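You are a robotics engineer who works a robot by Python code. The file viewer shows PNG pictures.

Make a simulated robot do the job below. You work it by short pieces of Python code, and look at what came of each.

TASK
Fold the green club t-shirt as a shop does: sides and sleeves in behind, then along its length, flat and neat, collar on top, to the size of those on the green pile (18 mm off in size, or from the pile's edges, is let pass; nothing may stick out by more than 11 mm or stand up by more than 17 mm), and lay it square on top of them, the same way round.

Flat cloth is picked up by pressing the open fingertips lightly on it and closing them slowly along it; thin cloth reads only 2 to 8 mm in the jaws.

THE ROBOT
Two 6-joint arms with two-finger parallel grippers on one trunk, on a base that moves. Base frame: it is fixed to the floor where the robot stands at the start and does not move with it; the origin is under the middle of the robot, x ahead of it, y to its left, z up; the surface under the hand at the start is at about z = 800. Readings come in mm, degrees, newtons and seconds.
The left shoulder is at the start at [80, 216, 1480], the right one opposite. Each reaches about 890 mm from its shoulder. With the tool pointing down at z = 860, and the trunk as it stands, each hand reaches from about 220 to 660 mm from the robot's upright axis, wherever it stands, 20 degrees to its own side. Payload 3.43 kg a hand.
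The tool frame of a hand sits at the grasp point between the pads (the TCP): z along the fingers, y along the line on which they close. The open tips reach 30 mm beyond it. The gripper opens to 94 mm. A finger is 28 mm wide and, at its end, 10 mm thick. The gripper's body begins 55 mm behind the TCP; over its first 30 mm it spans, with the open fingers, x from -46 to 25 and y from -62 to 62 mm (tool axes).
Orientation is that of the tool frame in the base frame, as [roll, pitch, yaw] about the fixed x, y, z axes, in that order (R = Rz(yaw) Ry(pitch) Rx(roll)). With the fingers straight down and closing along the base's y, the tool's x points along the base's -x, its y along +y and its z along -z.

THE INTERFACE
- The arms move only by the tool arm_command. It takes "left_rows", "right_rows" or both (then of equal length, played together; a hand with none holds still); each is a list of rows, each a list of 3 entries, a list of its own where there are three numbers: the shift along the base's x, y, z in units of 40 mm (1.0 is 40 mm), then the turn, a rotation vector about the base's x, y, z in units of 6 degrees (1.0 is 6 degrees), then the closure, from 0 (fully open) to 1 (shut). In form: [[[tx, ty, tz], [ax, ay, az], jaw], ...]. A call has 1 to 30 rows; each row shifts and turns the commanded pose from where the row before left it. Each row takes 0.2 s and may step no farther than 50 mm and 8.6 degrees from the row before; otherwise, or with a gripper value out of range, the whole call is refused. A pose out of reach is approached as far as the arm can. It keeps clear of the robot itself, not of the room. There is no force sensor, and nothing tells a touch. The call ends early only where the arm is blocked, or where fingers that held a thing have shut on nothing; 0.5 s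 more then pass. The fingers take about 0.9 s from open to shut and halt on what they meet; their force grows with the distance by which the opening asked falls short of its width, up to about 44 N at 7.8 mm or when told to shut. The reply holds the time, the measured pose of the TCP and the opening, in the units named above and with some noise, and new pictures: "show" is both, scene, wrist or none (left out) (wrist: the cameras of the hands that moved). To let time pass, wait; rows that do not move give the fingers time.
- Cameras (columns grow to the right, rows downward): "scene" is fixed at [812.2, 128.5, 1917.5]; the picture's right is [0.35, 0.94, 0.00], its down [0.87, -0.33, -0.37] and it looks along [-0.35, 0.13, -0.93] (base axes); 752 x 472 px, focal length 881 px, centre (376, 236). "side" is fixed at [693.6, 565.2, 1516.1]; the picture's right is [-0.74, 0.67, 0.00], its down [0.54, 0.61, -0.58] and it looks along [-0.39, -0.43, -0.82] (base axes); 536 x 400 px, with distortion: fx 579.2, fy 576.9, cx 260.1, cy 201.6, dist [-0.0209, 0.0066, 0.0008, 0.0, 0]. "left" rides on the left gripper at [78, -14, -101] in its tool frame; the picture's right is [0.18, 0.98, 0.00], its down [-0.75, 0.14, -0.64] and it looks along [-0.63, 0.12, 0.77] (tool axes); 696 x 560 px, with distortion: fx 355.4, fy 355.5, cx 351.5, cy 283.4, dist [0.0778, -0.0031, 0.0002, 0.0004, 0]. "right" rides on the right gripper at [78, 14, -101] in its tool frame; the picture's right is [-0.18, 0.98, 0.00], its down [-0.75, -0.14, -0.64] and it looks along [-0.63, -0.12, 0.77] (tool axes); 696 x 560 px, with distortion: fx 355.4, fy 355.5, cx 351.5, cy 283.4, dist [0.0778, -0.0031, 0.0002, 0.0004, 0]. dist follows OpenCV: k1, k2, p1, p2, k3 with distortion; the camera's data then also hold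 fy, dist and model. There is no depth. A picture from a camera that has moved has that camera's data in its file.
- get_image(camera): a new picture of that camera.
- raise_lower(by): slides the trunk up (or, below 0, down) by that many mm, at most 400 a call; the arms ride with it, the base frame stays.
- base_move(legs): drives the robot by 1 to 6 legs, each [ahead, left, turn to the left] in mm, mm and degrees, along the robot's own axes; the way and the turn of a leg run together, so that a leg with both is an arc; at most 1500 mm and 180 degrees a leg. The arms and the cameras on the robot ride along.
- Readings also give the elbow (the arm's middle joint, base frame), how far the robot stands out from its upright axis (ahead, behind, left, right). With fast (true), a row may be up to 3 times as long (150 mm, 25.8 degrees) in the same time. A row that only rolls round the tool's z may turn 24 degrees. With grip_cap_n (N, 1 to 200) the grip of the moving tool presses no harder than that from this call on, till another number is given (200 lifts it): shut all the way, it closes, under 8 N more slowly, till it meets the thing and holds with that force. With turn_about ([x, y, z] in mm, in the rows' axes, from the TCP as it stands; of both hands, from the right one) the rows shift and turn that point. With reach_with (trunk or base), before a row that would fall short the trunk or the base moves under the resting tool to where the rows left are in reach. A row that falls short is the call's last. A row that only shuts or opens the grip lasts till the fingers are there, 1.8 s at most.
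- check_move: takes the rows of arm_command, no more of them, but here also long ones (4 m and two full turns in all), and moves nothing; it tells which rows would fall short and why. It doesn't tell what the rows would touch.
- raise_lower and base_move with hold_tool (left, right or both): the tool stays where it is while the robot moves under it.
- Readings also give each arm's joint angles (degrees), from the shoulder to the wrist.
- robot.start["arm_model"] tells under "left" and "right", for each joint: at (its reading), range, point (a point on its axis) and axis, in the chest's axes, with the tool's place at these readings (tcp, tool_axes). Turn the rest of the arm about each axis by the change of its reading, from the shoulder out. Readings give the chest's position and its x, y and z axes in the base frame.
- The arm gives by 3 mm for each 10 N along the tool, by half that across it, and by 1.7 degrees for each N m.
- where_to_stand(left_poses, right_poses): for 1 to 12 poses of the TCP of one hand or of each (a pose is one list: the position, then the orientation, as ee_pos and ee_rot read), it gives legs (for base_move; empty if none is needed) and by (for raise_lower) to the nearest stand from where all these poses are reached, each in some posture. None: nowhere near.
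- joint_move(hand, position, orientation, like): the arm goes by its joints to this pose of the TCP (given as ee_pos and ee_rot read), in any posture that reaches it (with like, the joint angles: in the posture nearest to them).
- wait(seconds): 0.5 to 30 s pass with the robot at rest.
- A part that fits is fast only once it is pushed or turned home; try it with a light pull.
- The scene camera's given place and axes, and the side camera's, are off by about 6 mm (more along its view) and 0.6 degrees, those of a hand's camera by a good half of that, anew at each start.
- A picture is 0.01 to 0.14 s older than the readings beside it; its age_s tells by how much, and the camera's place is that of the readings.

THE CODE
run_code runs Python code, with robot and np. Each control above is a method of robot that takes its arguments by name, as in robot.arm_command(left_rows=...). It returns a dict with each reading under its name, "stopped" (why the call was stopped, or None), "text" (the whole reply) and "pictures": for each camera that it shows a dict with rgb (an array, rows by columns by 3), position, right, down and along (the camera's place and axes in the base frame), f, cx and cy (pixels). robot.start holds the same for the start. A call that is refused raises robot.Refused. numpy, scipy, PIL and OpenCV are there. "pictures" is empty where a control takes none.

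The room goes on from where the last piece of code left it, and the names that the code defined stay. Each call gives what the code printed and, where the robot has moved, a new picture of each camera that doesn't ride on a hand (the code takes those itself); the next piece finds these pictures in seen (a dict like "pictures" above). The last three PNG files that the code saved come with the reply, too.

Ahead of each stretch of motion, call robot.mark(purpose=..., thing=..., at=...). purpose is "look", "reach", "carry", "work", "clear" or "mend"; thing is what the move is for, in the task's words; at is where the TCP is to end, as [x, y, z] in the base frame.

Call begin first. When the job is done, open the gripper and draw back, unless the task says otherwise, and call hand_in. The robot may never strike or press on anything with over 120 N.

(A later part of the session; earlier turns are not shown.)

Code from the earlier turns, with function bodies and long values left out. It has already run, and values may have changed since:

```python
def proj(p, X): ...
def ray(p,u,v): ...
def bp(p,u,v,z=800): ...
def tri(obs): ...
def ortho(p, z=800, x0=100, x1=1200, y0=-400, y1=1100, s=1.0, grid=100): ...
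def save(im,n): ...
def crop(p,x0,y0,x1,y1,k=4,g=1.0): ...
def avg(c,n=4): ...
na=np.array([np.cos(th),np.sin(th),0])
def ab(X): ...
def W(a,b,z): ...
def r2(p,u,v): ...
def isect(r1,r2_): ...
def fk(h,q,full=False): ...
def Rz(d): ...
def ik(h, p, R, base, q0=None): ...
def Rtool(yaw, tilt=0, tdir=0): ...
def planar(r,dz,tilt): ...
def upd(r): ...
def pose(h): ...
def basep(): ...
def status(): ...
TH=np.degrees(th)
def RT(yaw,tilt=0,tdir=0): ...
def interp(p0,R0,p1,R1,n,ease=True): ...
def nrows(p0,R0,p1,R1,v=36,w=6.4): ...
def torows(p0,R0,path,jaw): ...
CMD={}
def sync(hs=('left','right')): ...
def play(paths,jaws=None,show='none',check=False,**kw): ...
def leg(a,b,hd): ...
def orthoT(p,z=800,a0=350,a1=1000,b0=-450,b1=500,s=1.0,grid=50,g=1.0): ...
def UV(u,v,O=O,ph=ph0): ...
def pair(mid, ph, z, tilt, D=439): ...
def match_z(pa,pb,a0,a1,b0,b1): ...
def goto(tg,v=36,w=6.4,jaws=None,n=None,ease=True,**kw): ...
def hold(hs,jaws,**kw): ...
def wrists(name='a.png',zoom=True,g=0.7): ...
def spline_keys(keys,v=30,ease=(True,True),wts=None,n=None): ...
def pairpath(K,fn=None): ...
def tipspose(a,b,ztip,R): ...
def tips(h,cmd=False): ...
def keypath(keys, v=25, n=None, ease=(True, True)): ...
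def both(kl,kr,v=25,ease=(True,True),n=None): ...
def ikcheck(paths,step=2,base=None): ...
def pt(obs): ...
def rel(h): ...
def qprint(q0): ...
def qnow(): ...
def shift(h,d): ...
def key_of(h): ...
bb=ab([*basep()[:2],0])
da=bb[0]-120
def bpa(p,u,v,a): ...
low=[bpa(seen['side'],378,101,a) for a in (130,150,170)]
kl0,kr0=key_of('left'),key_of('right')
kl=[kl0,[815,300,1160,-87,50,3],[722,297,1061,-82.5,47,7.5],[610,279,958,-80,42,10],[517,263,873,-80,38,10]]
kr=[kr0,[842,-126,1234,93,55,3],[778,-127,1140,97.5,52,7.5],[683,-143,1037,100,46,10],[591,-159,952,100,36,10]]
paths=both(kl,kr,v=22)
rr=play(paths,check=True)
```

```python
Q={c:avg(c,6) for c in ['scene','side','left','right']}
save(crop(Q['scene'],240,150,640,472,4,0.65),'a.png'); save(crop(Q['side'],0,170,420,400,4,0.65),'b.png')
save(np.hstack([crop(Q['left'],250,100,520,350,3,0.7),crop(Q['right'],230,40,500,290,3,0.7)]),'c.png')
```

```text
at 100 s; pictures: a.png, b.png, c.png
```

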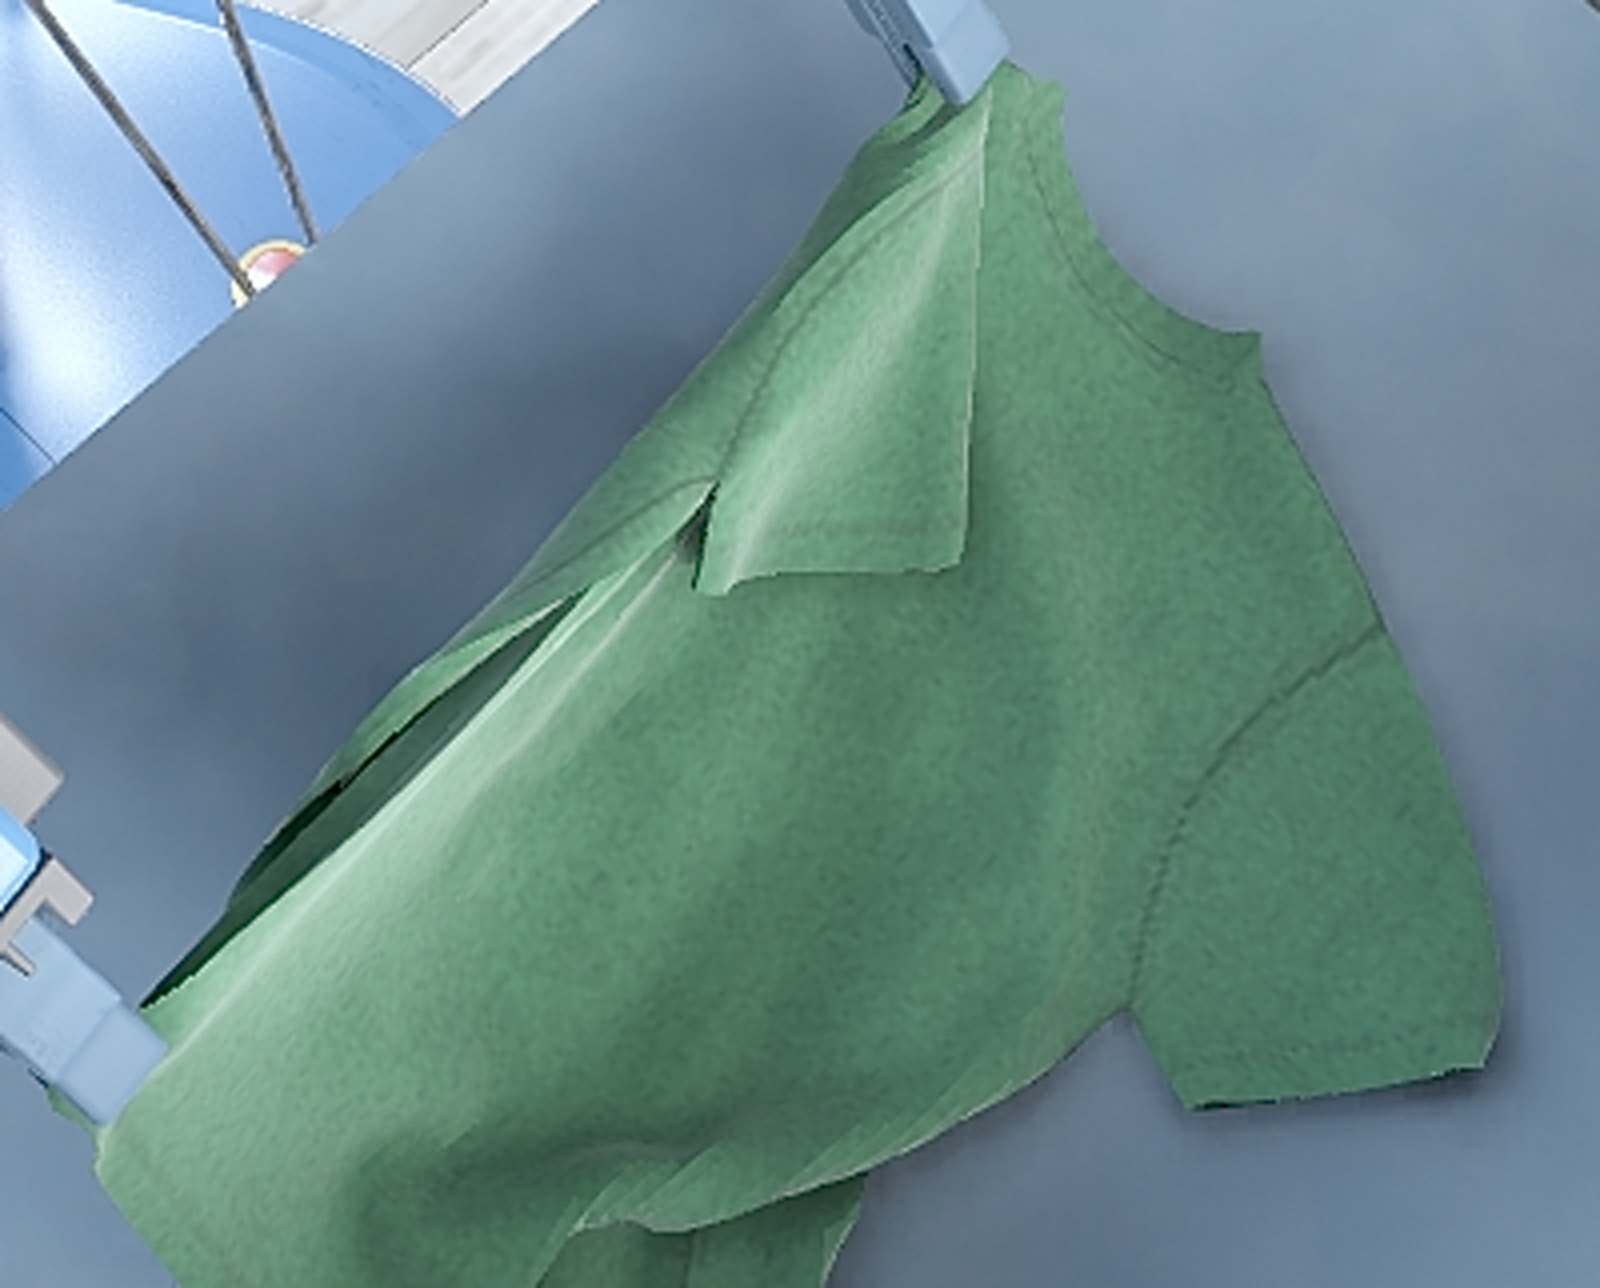

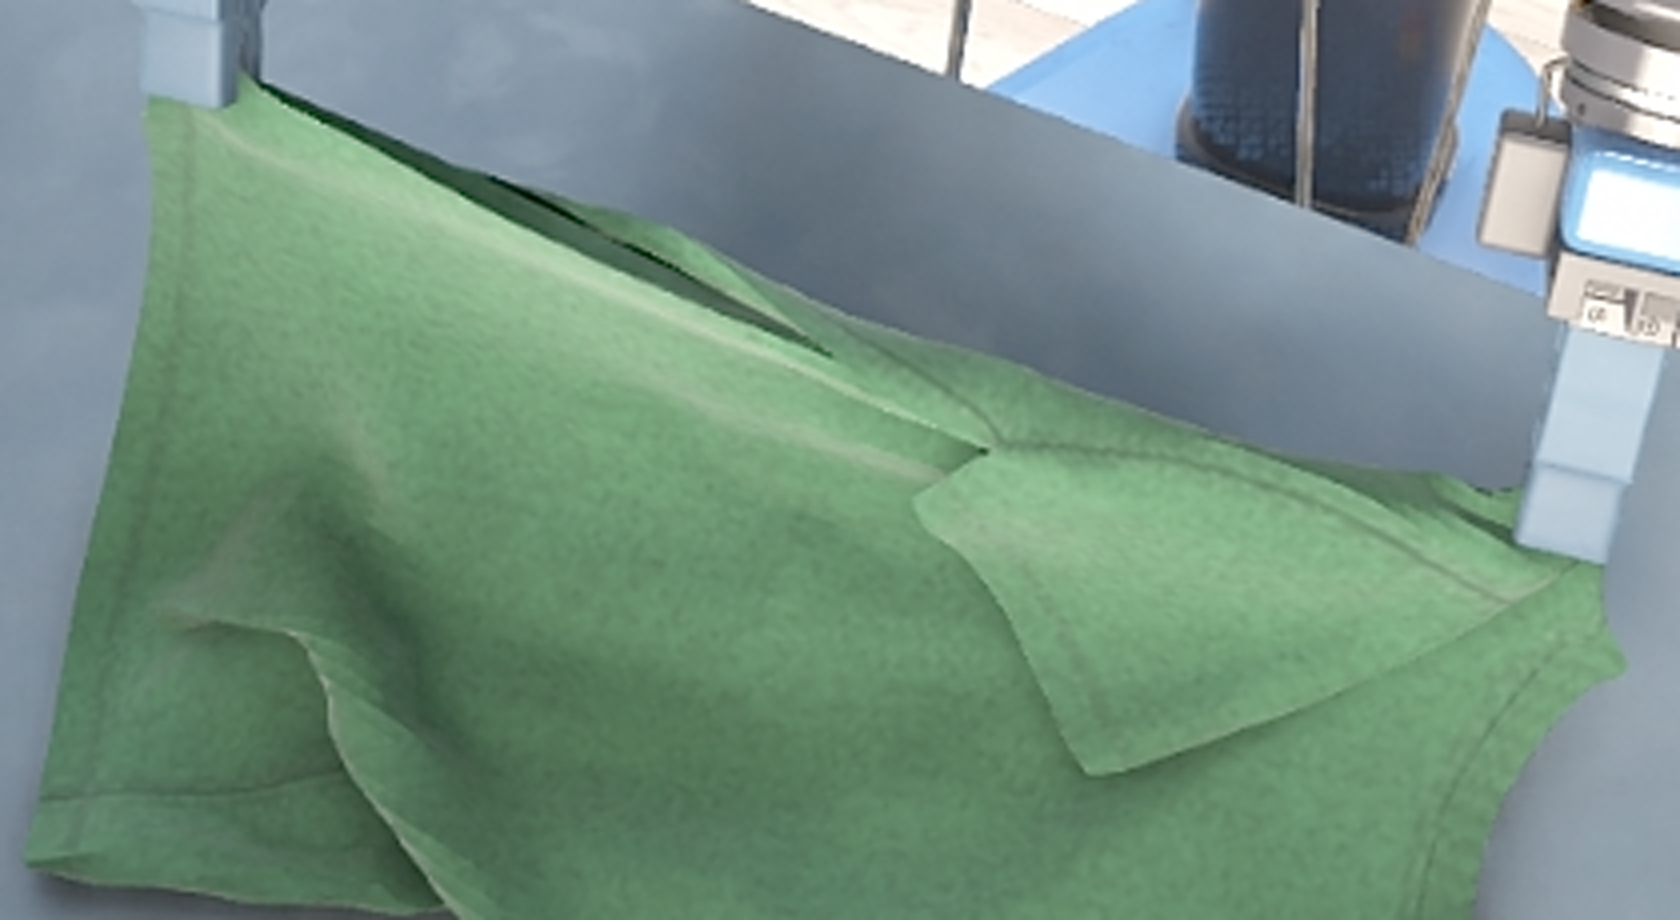

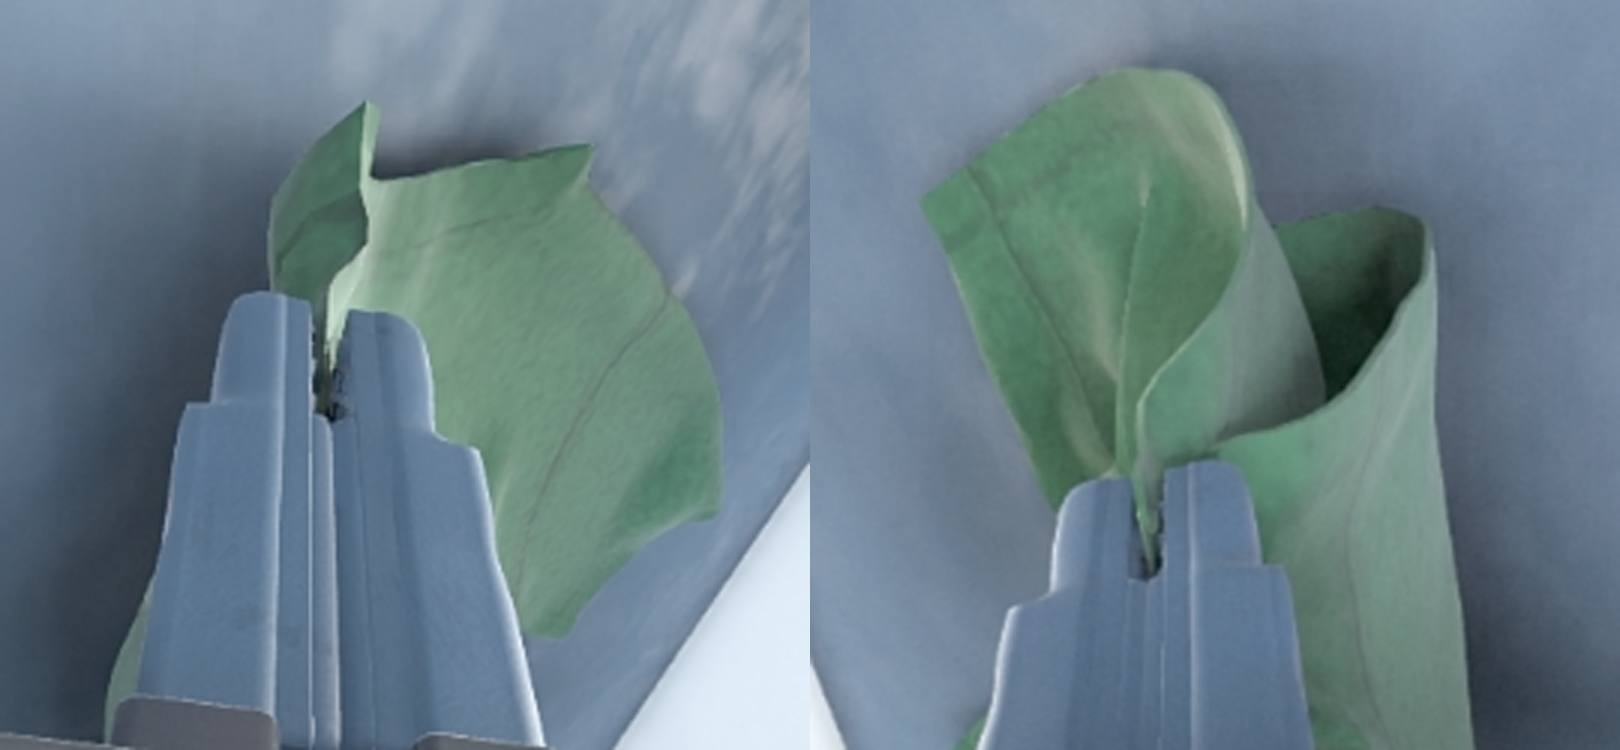

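```python
save(orthoT(Q['scene'],804,400,900,-280,400,0.6,g=0.65),'a.png'); save(orthoT(Q['side'],804,400,900,-280,400,0.6,g=0.65),'b.png')
save(orthoT(Q['right'],804,400,900,-280,400,0.6,g=0.65),'c.png')
```

```text
at 100 s; pictures: a.png, b.png, c.png
```

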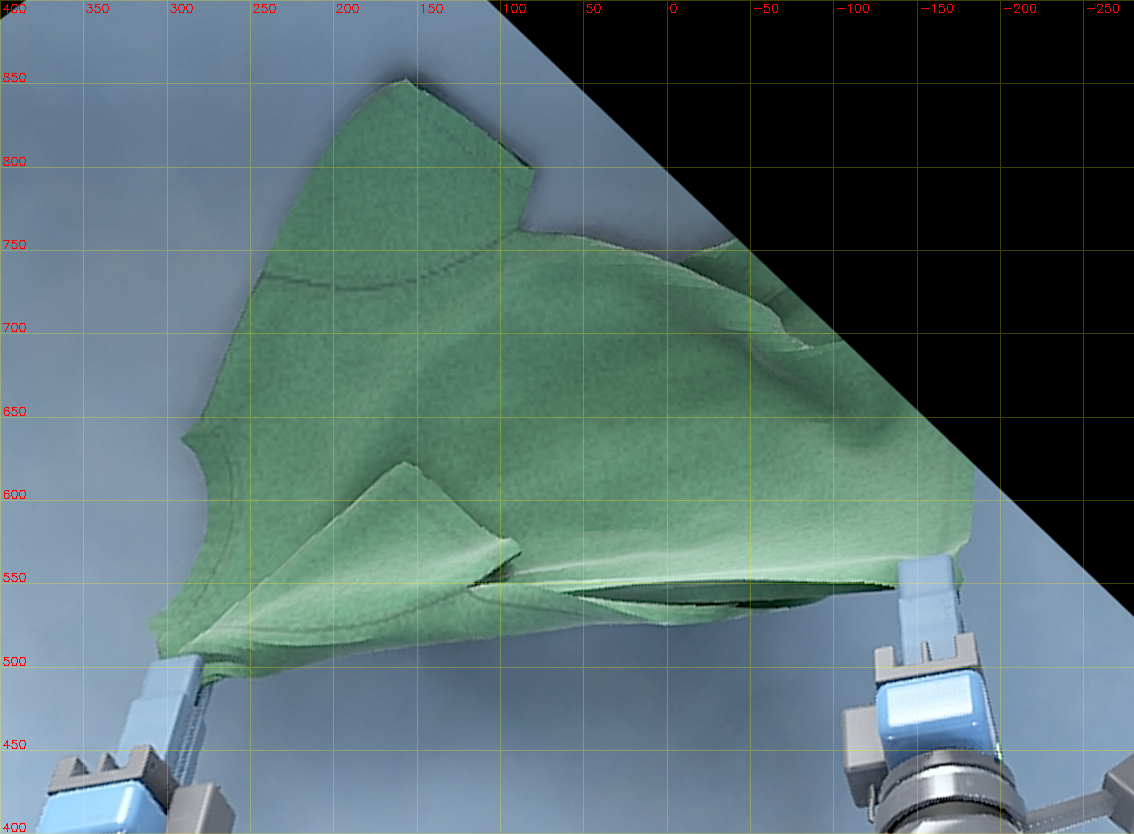

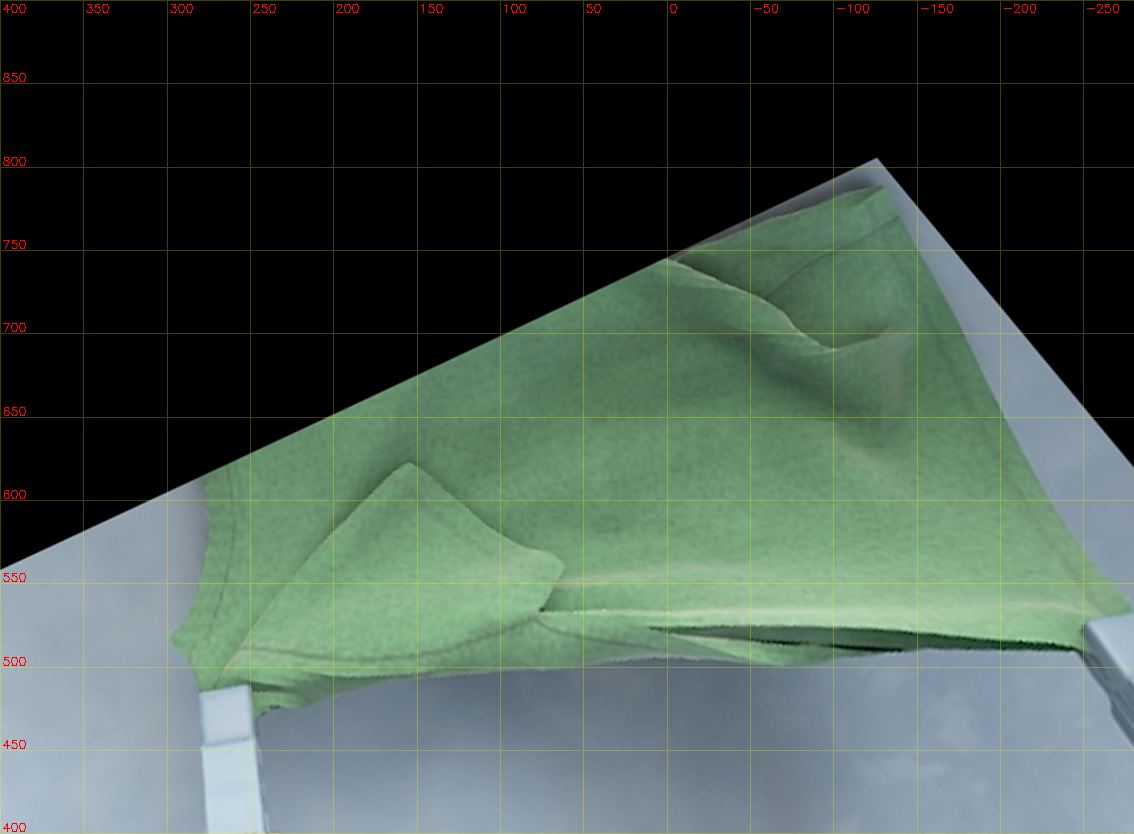

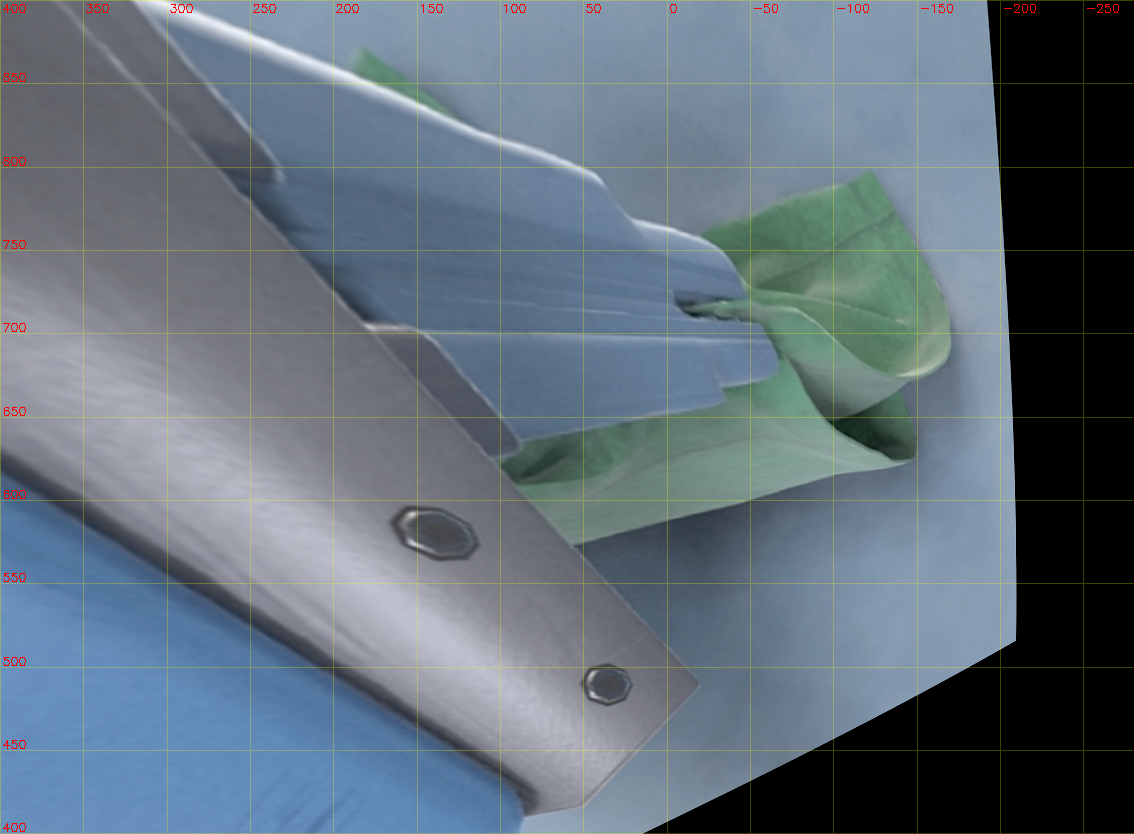

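```python
kl=[kl[-1],[478,256,836,-80,37,10],[446,251,812,-80,36,10]]
kr=[kr[-1],[535,-172,905,100,27,10],[492,-179,870,100,15,10]]
paths=both(kl,kr,v=16); ikcheck(paths,1)
r=play(paths); status(); print(tips('left'),tips('right'))
Q={c:avg(c,4) for c in ['scene','side','left','right']}
save(orthoT(Q['scene'],804,380,900,-280,400,0.6,g=0.65),'a.png'); save(orthoT(Q['side'],804,380,900,-280,400,0.6,g=0.65),'b.png')
save(np.hstack([crop(Q['left'],200,50,600,350,2,0.7),crop(Q['right'],100,20,500,320,2,0.7)]),'c.png')
```

```text
n 10 dist [435.9 436.3 436.8 437.1 437.3 437.2 437.1 436.8 436.5 436.3]
left maxerr 0.0 qmin [-18.1 -38.8   0.  131.2 -17.9 -71.7 -71.8] qmax [ -9.1 -27.5   0.  135.4 -11.6 -60.8 -58.5]
right maxerr 0.0 qmin [   4.5  -16.     0.   135.4    4.  -105.  -103.7] qmax [   6.6   -8.8    0.   138.3    7.9  -94.3 -100.5]
left err [-1.   0.2  0.8]
right err [-0.2 -0.2  0. ]
left ab [427.7 248.1 837.1] z-axis(ab) [0.59, 0.1, -0.8] open 3.4 q [-17.5, -39.4, 0.0, 131.5, -17.9, -59.8, -58.9]
right ab [ 484.1 -180.6  899. ] z-axis(ab) [0.25, 0.05, -0.97] open 2.7 q [5.8, -15.7, 0.0, 135.4, 4.1, -105.3, -103.4]
base ab [ 118.5   45.9 1331.1] hd 23.9 t 102.1 stopped None
[445.3 251.2 813. ] [ 491.6 -179.1  870. ]
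at 103 s; pictures: scene, side, a.png, b.png, c.png
```

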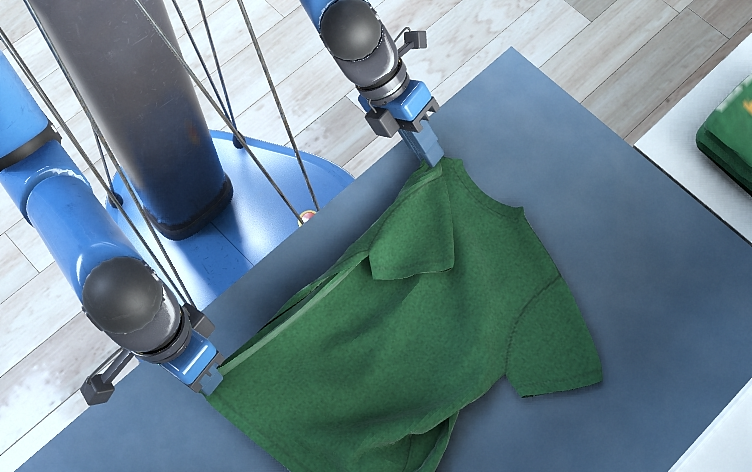

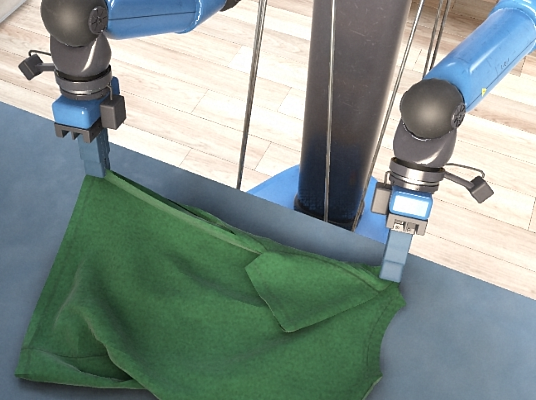

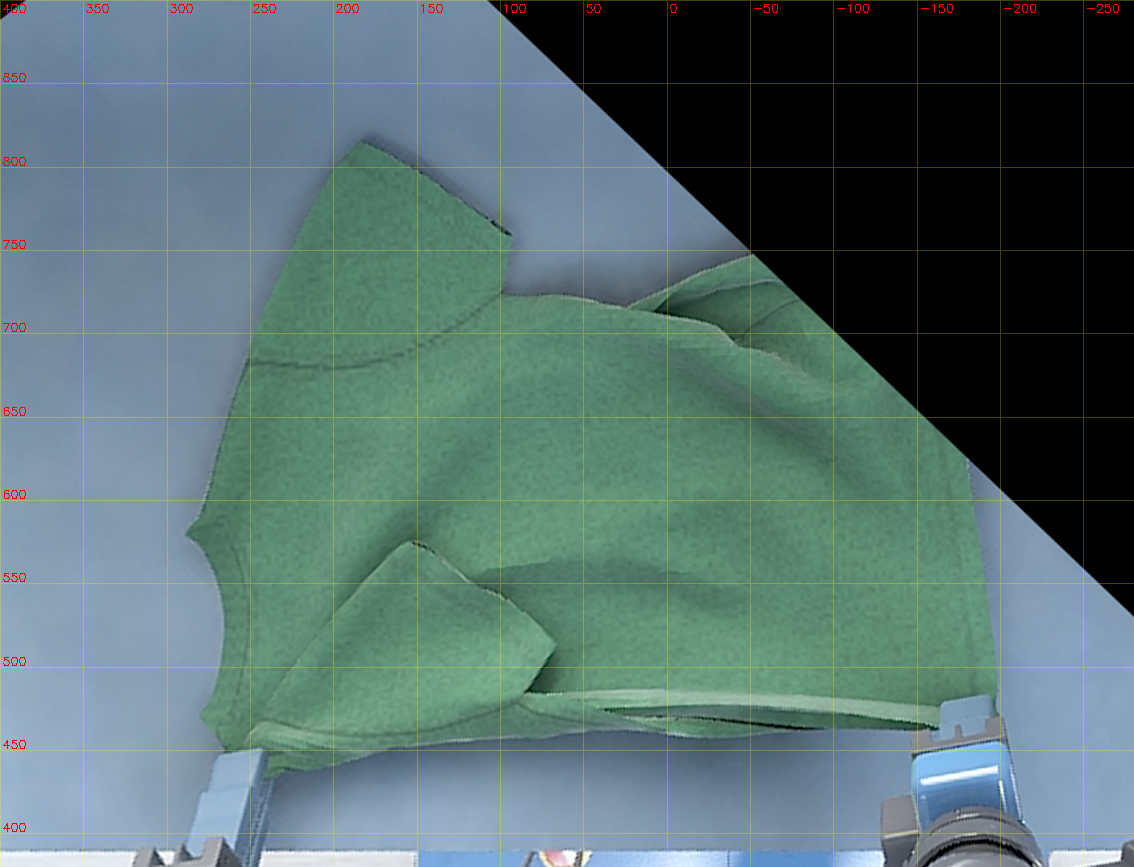

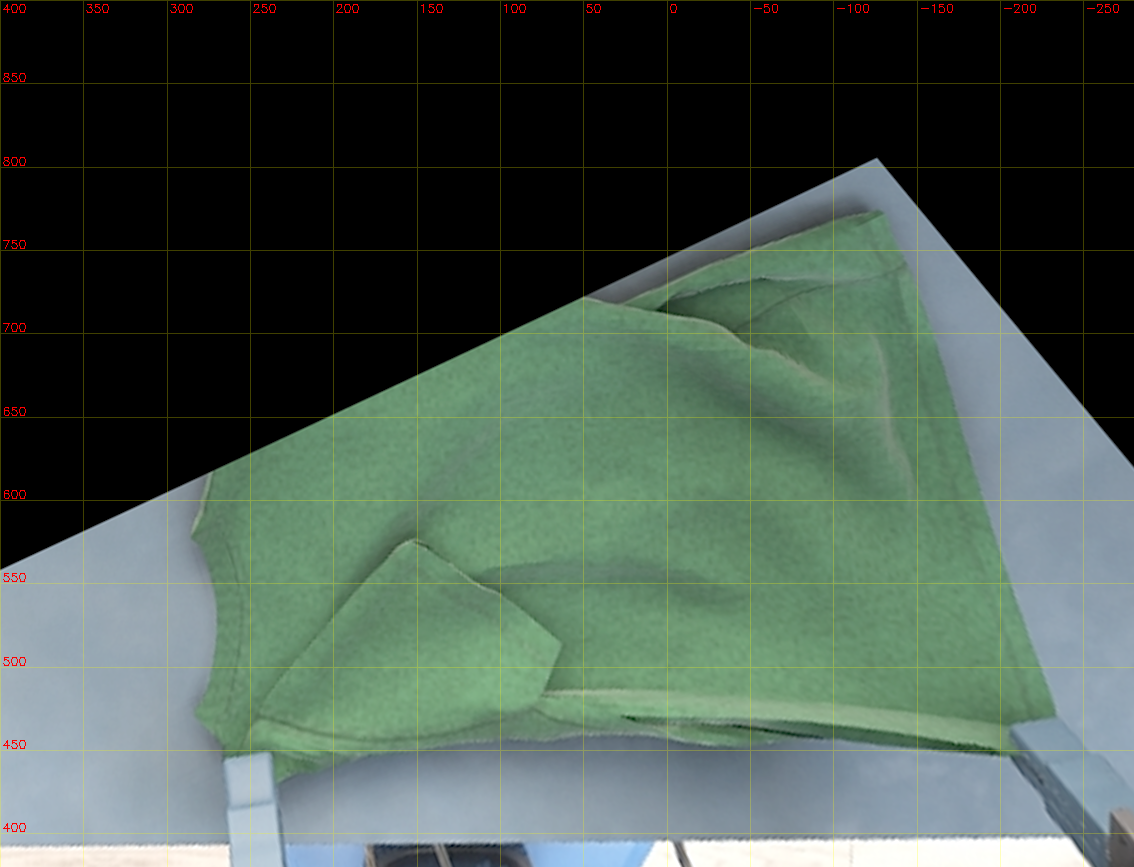

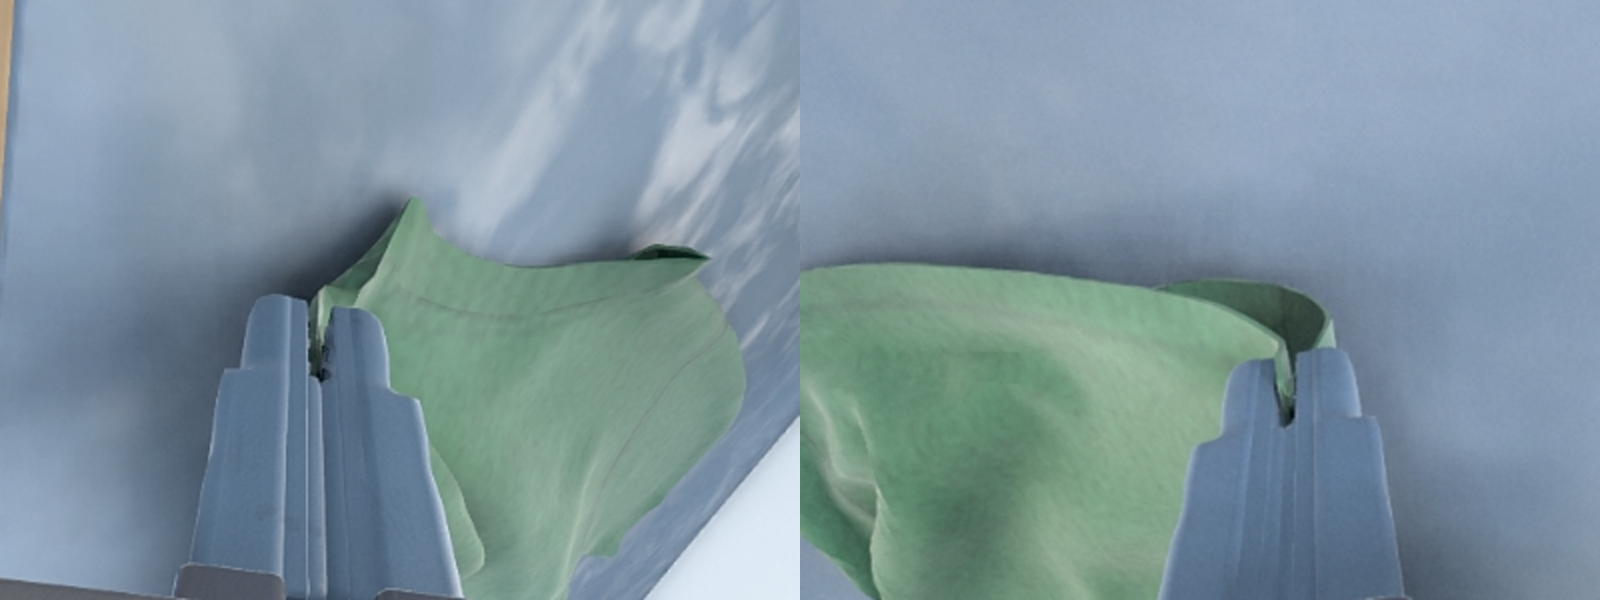

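```python
kl=[kl[-1],[505,272,880,-82,38,8],[610,290,975,-84,44,6],[715,300,1080,-86,48,4],[812,305,1188,-87,51,3]]
kr=[kr[-1],[560,-185,945,98,32,8],[655,-172,1042,96,45,6],[750,-166,1148,94,51,4],[836,-164,1256,93,56,3]]
paths=both(kl,kr,v=24); ikcheck(paths,1)
rr=play(paths,check=True)
if 'every row' in rr['text']:
    robot.mark(purpose='mend',thing='green club t-shirt',at=paths['left'][-1][0].tolist())
    r=play(paths); r=upd(robot.wait(seconds=1)); status(); print(tips('left'),tips('right'))
    Q=wrists(zoom=False,g=0.8)
```

```text
n 25 dist [439.3 445.  452.2 458.2 463.1 466.7 468.6 469.3 469.3 468.9 468.8 469.2 469.8 470.3 470.9 471.3 471.8 472.3 472.7 473.1 473.5 473.9 474.2 474.4
 474.5]
left maxerr 0.0 qmin [ -16.6  -38.3    0.   113.5  -16.8 -101.3  -90.6] qmax [  3.4  38.8   0.  139.4   1.  -61.4 -60.7]
right maxerr 0.0 qmin [   1.7  -15.6    0.   112.     3.2 -104.4 -103.9] qmax [  9.2  46.1   0.  140.8   8.9 -98.1 -91.4]
every row is in reach
left err [-0.7 -0.   1.4]
right err [0.  1.8 0.1]
left ab [ 787.9  303.8 1208.4] z-axis(ab) [0.78, 0.03, -0.63] open 3.4 q [4.0, 38.9, 0.0, 113.9, 2.0, -101.8, -90.7]
right ab [ 811.1 -163.5 1272.9] z-axis(ab) [0.82, 0.05, -0.56] open 2.7 q [1.3, 46.3, 0.0, 111.9, 3.4, -102.5, -91.3]
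base ab [ 118.5   45.9 1331.1] hd 23.9 t 109.8 stopped None
[ 811.2  304.7 1189.5] [ 835.8 -162.  1256. ]
at 110 s; pictures: scene, side, a.png
```

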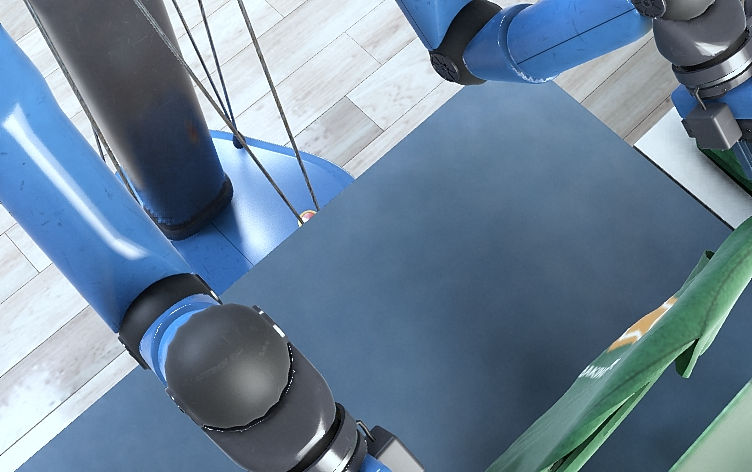

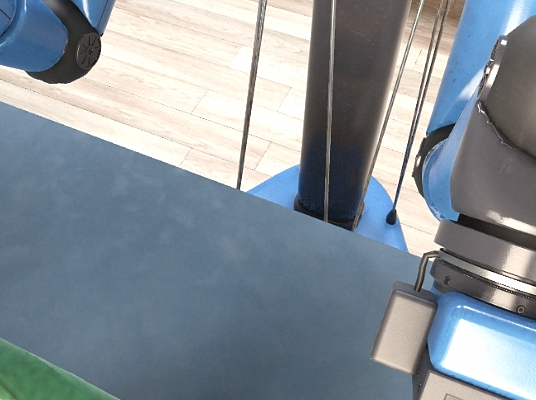

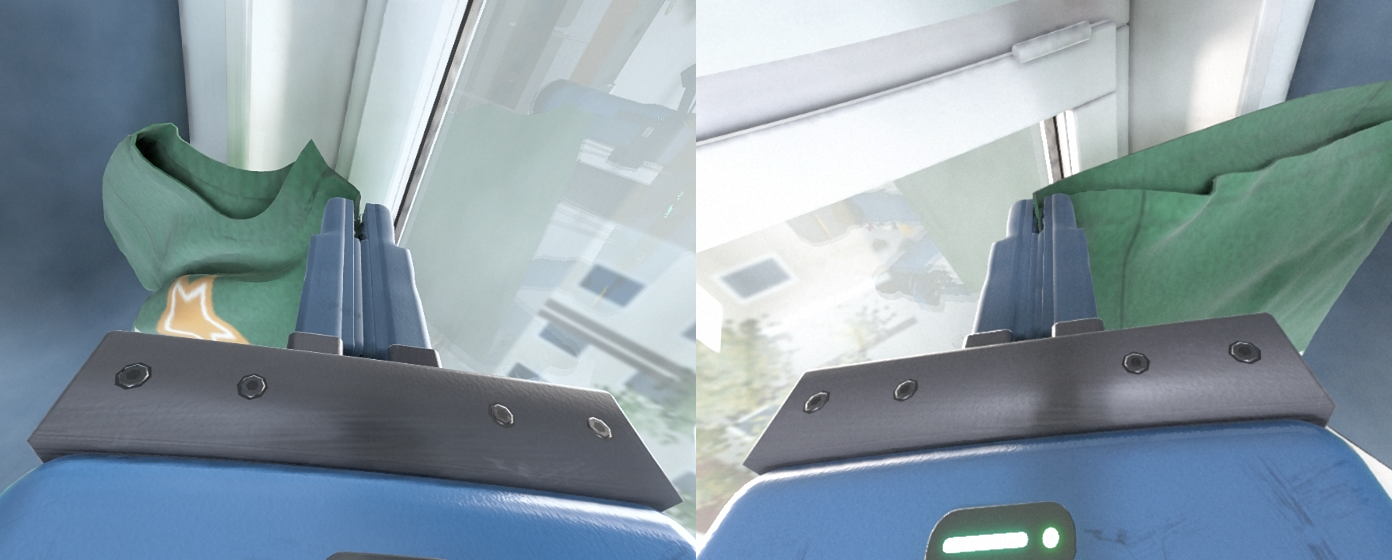

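```python
kl=[kl[-1],[790,310,1150,-86,50,4],[705,308,1061,-84,47,6],[603,292,958,-82,42,8],[519,272,875,-82,38,8]]
kr=[kr[-1],[825,-156,1222,94,55,4],[755,-154,1137,96,52,6],[667,-162,1035,98,46,8],[583,-171,950,98,35,8]]
paths=both(kl,kr,v=22); ikcheck(paths,1)
robot.mark(purpose='work',thing='green club t-shirt',at=W(428,252,836).tolist())
r=play(paths); status(); print(tips('left'),tips('right'))
def look(a0=380,a1=900,b0=-280,b1=400,z=804,s=0.6):
    Q={c:avg(c,4) for c in ['scene','side','left','right']}
    save(orthoT(Q['scene'],z,a0,a1,b0,b1,s,g=0.65),'a.png'); save(orthoT(Q['side'],z,a0,a1,b0,b1,s,g=0.65),'b.png')
    save(np.hstack([crop(Q['left'],0,0,696,380,1.2,0.7),crop(Q['right'],0,0,696,380,1.2,0.7)]),'c.png')
    return Q
Q=look()
```

```text
n 22 dist [474.1 473.4 472.8 472.6 472.2 471.8 471.4 471.  470.7 470.2 469.5 468.6 467.6 466.5 465.2 463.8 462.2 460.4 458.4 456.3 454.7 453.8]
left maxerr 0.0 qmin [  -4.4  -26.9    0.   114.2   -7.4 -101.   -90.6] qmax [  3.8  37.6   0.  137.3   1.  -71.8 -78.6]
right maxerr 0.0 qmin [   1.1   -8.8    0.   112.4    3.2 -101.8  -99.9] qmax [  5.9  45.2   0.  138.6   8.1 -94.8 -91.5]
left err [-0.9 -0.3  1.2]
right err [-0.6 -0.1 -0.1]
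left ab [499.8 269.2 899.8] z-axis(ab) [0.62, 0.08, -0.78] open 3.4 q [-3.7, -27.3, 0.0, 136.3, -7.0, -71.2, -79.3]
right ab [ 565.3 -173.5  974.5] z-axis(ab) [0.57, 0.08, -0.82] open 2.7 q [5.5, -8.8, 0.0, 138.7, 7.4, -95.6, -99.6]
base ab [ 118.5   45.9 1331.1] hd 23.9 t 114.8 stopped None
[518.3 271.7 876.3] [ 582.3 -171.   949.9]
at 115 s; pictures: scene, side, a.png, b.png, c.png
```

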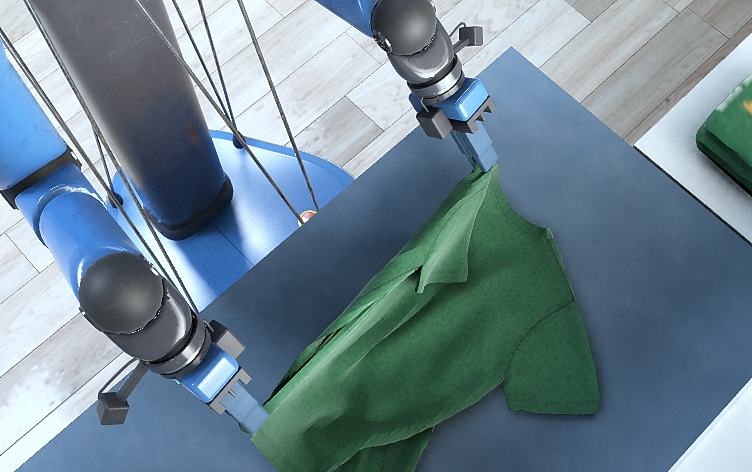

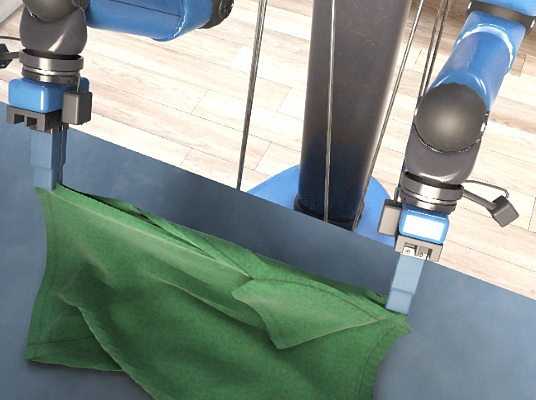

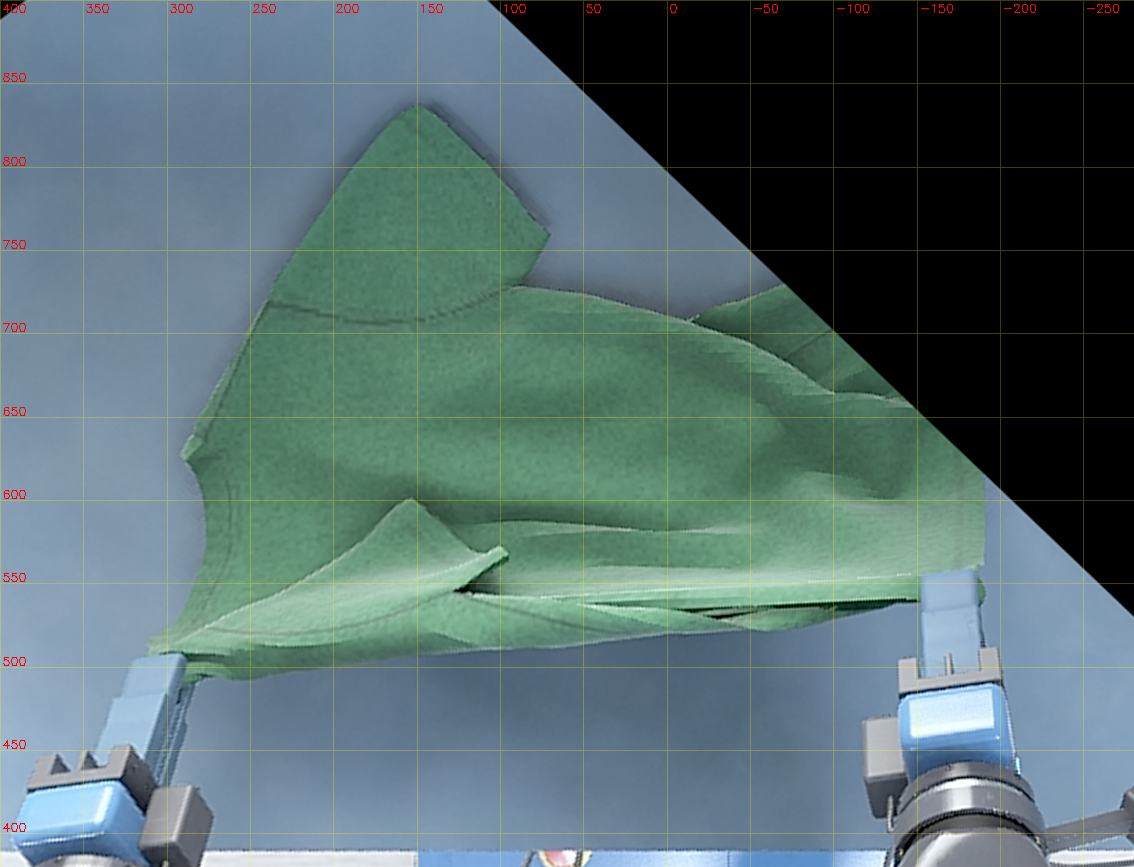

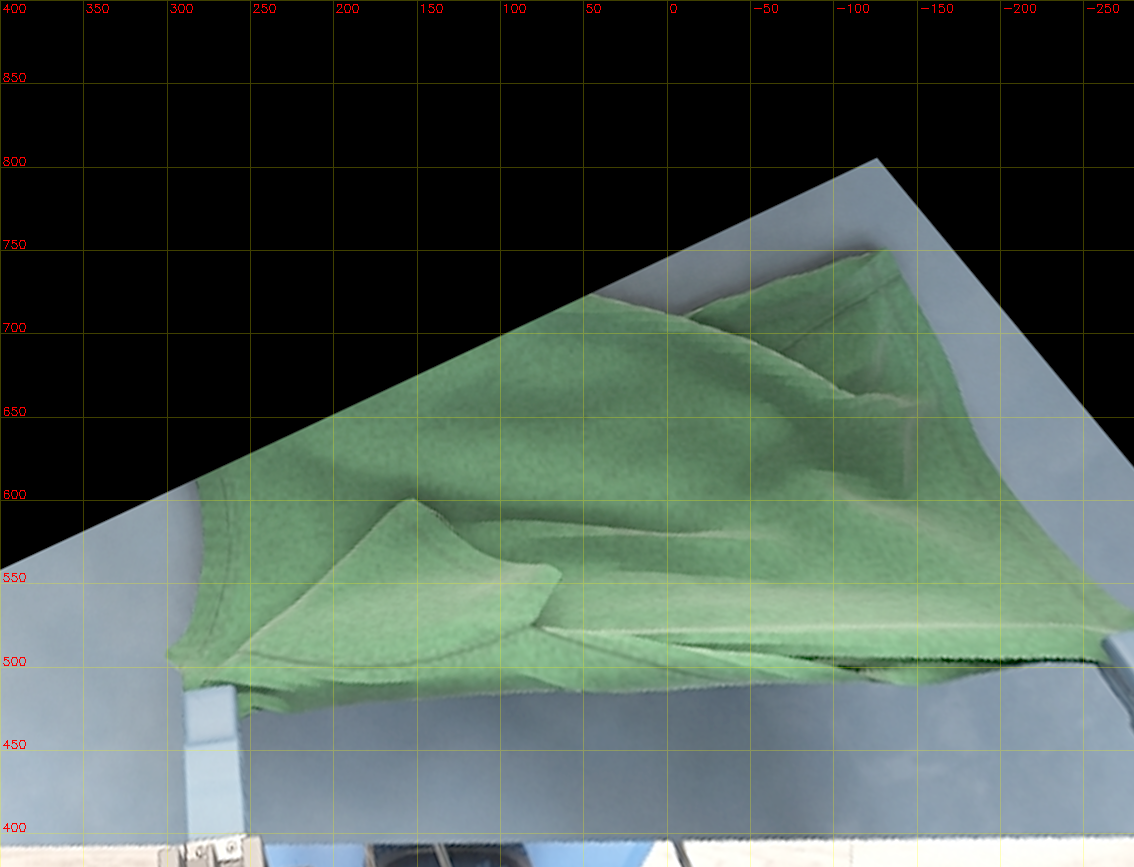

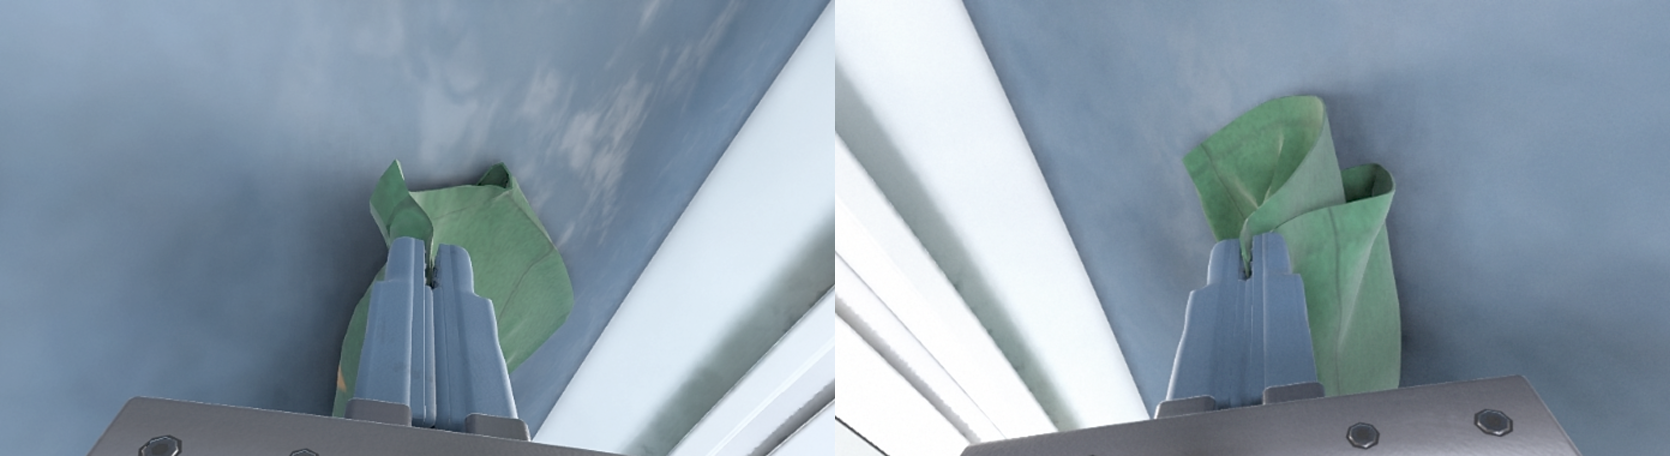

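```python
kl=[kl[-1],[480,262,838,-82,37,8],[446,256,812,-82,36,8]]
kr=[kr[-1],[527,-174,905,98,26,8],[482,-177,868,98,14,8]]
paths=both(kl,kr,v=16); r=play(paths)
path=keypath([kr[-1],[490,-177,852,98,8,8],[512,-174,836,98,2,8],[536,-171,818,98,-4,8]],v=12); ikcheck({'right':path},1)
r=play({'right':path}); status(); print(tips('left'),tips('right'))
Q=look()
```

```text
n 10 dist [452.9 451.  448.5 446.2 444.2 442.4 440.8 439.3 438.5 438.1]
left err [-1.2  0.   0.4]
right err [ 0.2  0.1 -0.6]
right maxerr 2.1 qmin [   1.   -16.4    0.   111.1   -0.6 -115.  -100.9] qmax [   4.9    0.4    0.   135.3    2.8 -106.2  -98.3]
right err [ 0.   0.1 -1.8]
left ab [427.5 253.5 836.7] z-axis(ab) [0.59, 0.08, -0.81] open 3.4 q [-12.6, -39.9, 0.0, 131.7, -13.4, -57.8, -66.7]
right ab [ 538.1 -170.6  846.1] z-axis(ab) [-0.07, -0.01, -1.0] open 2.7 q [0.4, 0.6, 0.0, 110.9, -0.8, -115.2, -98.0]
base ab [ 118.5   45.9 1331.1] hd 23.9 t 120.9 stopped None
[445.  255.9 812.5] [ 536.1 -171.   816.2]
at 121 s; pictures: scene, side, a.png, b.png, c.png
```

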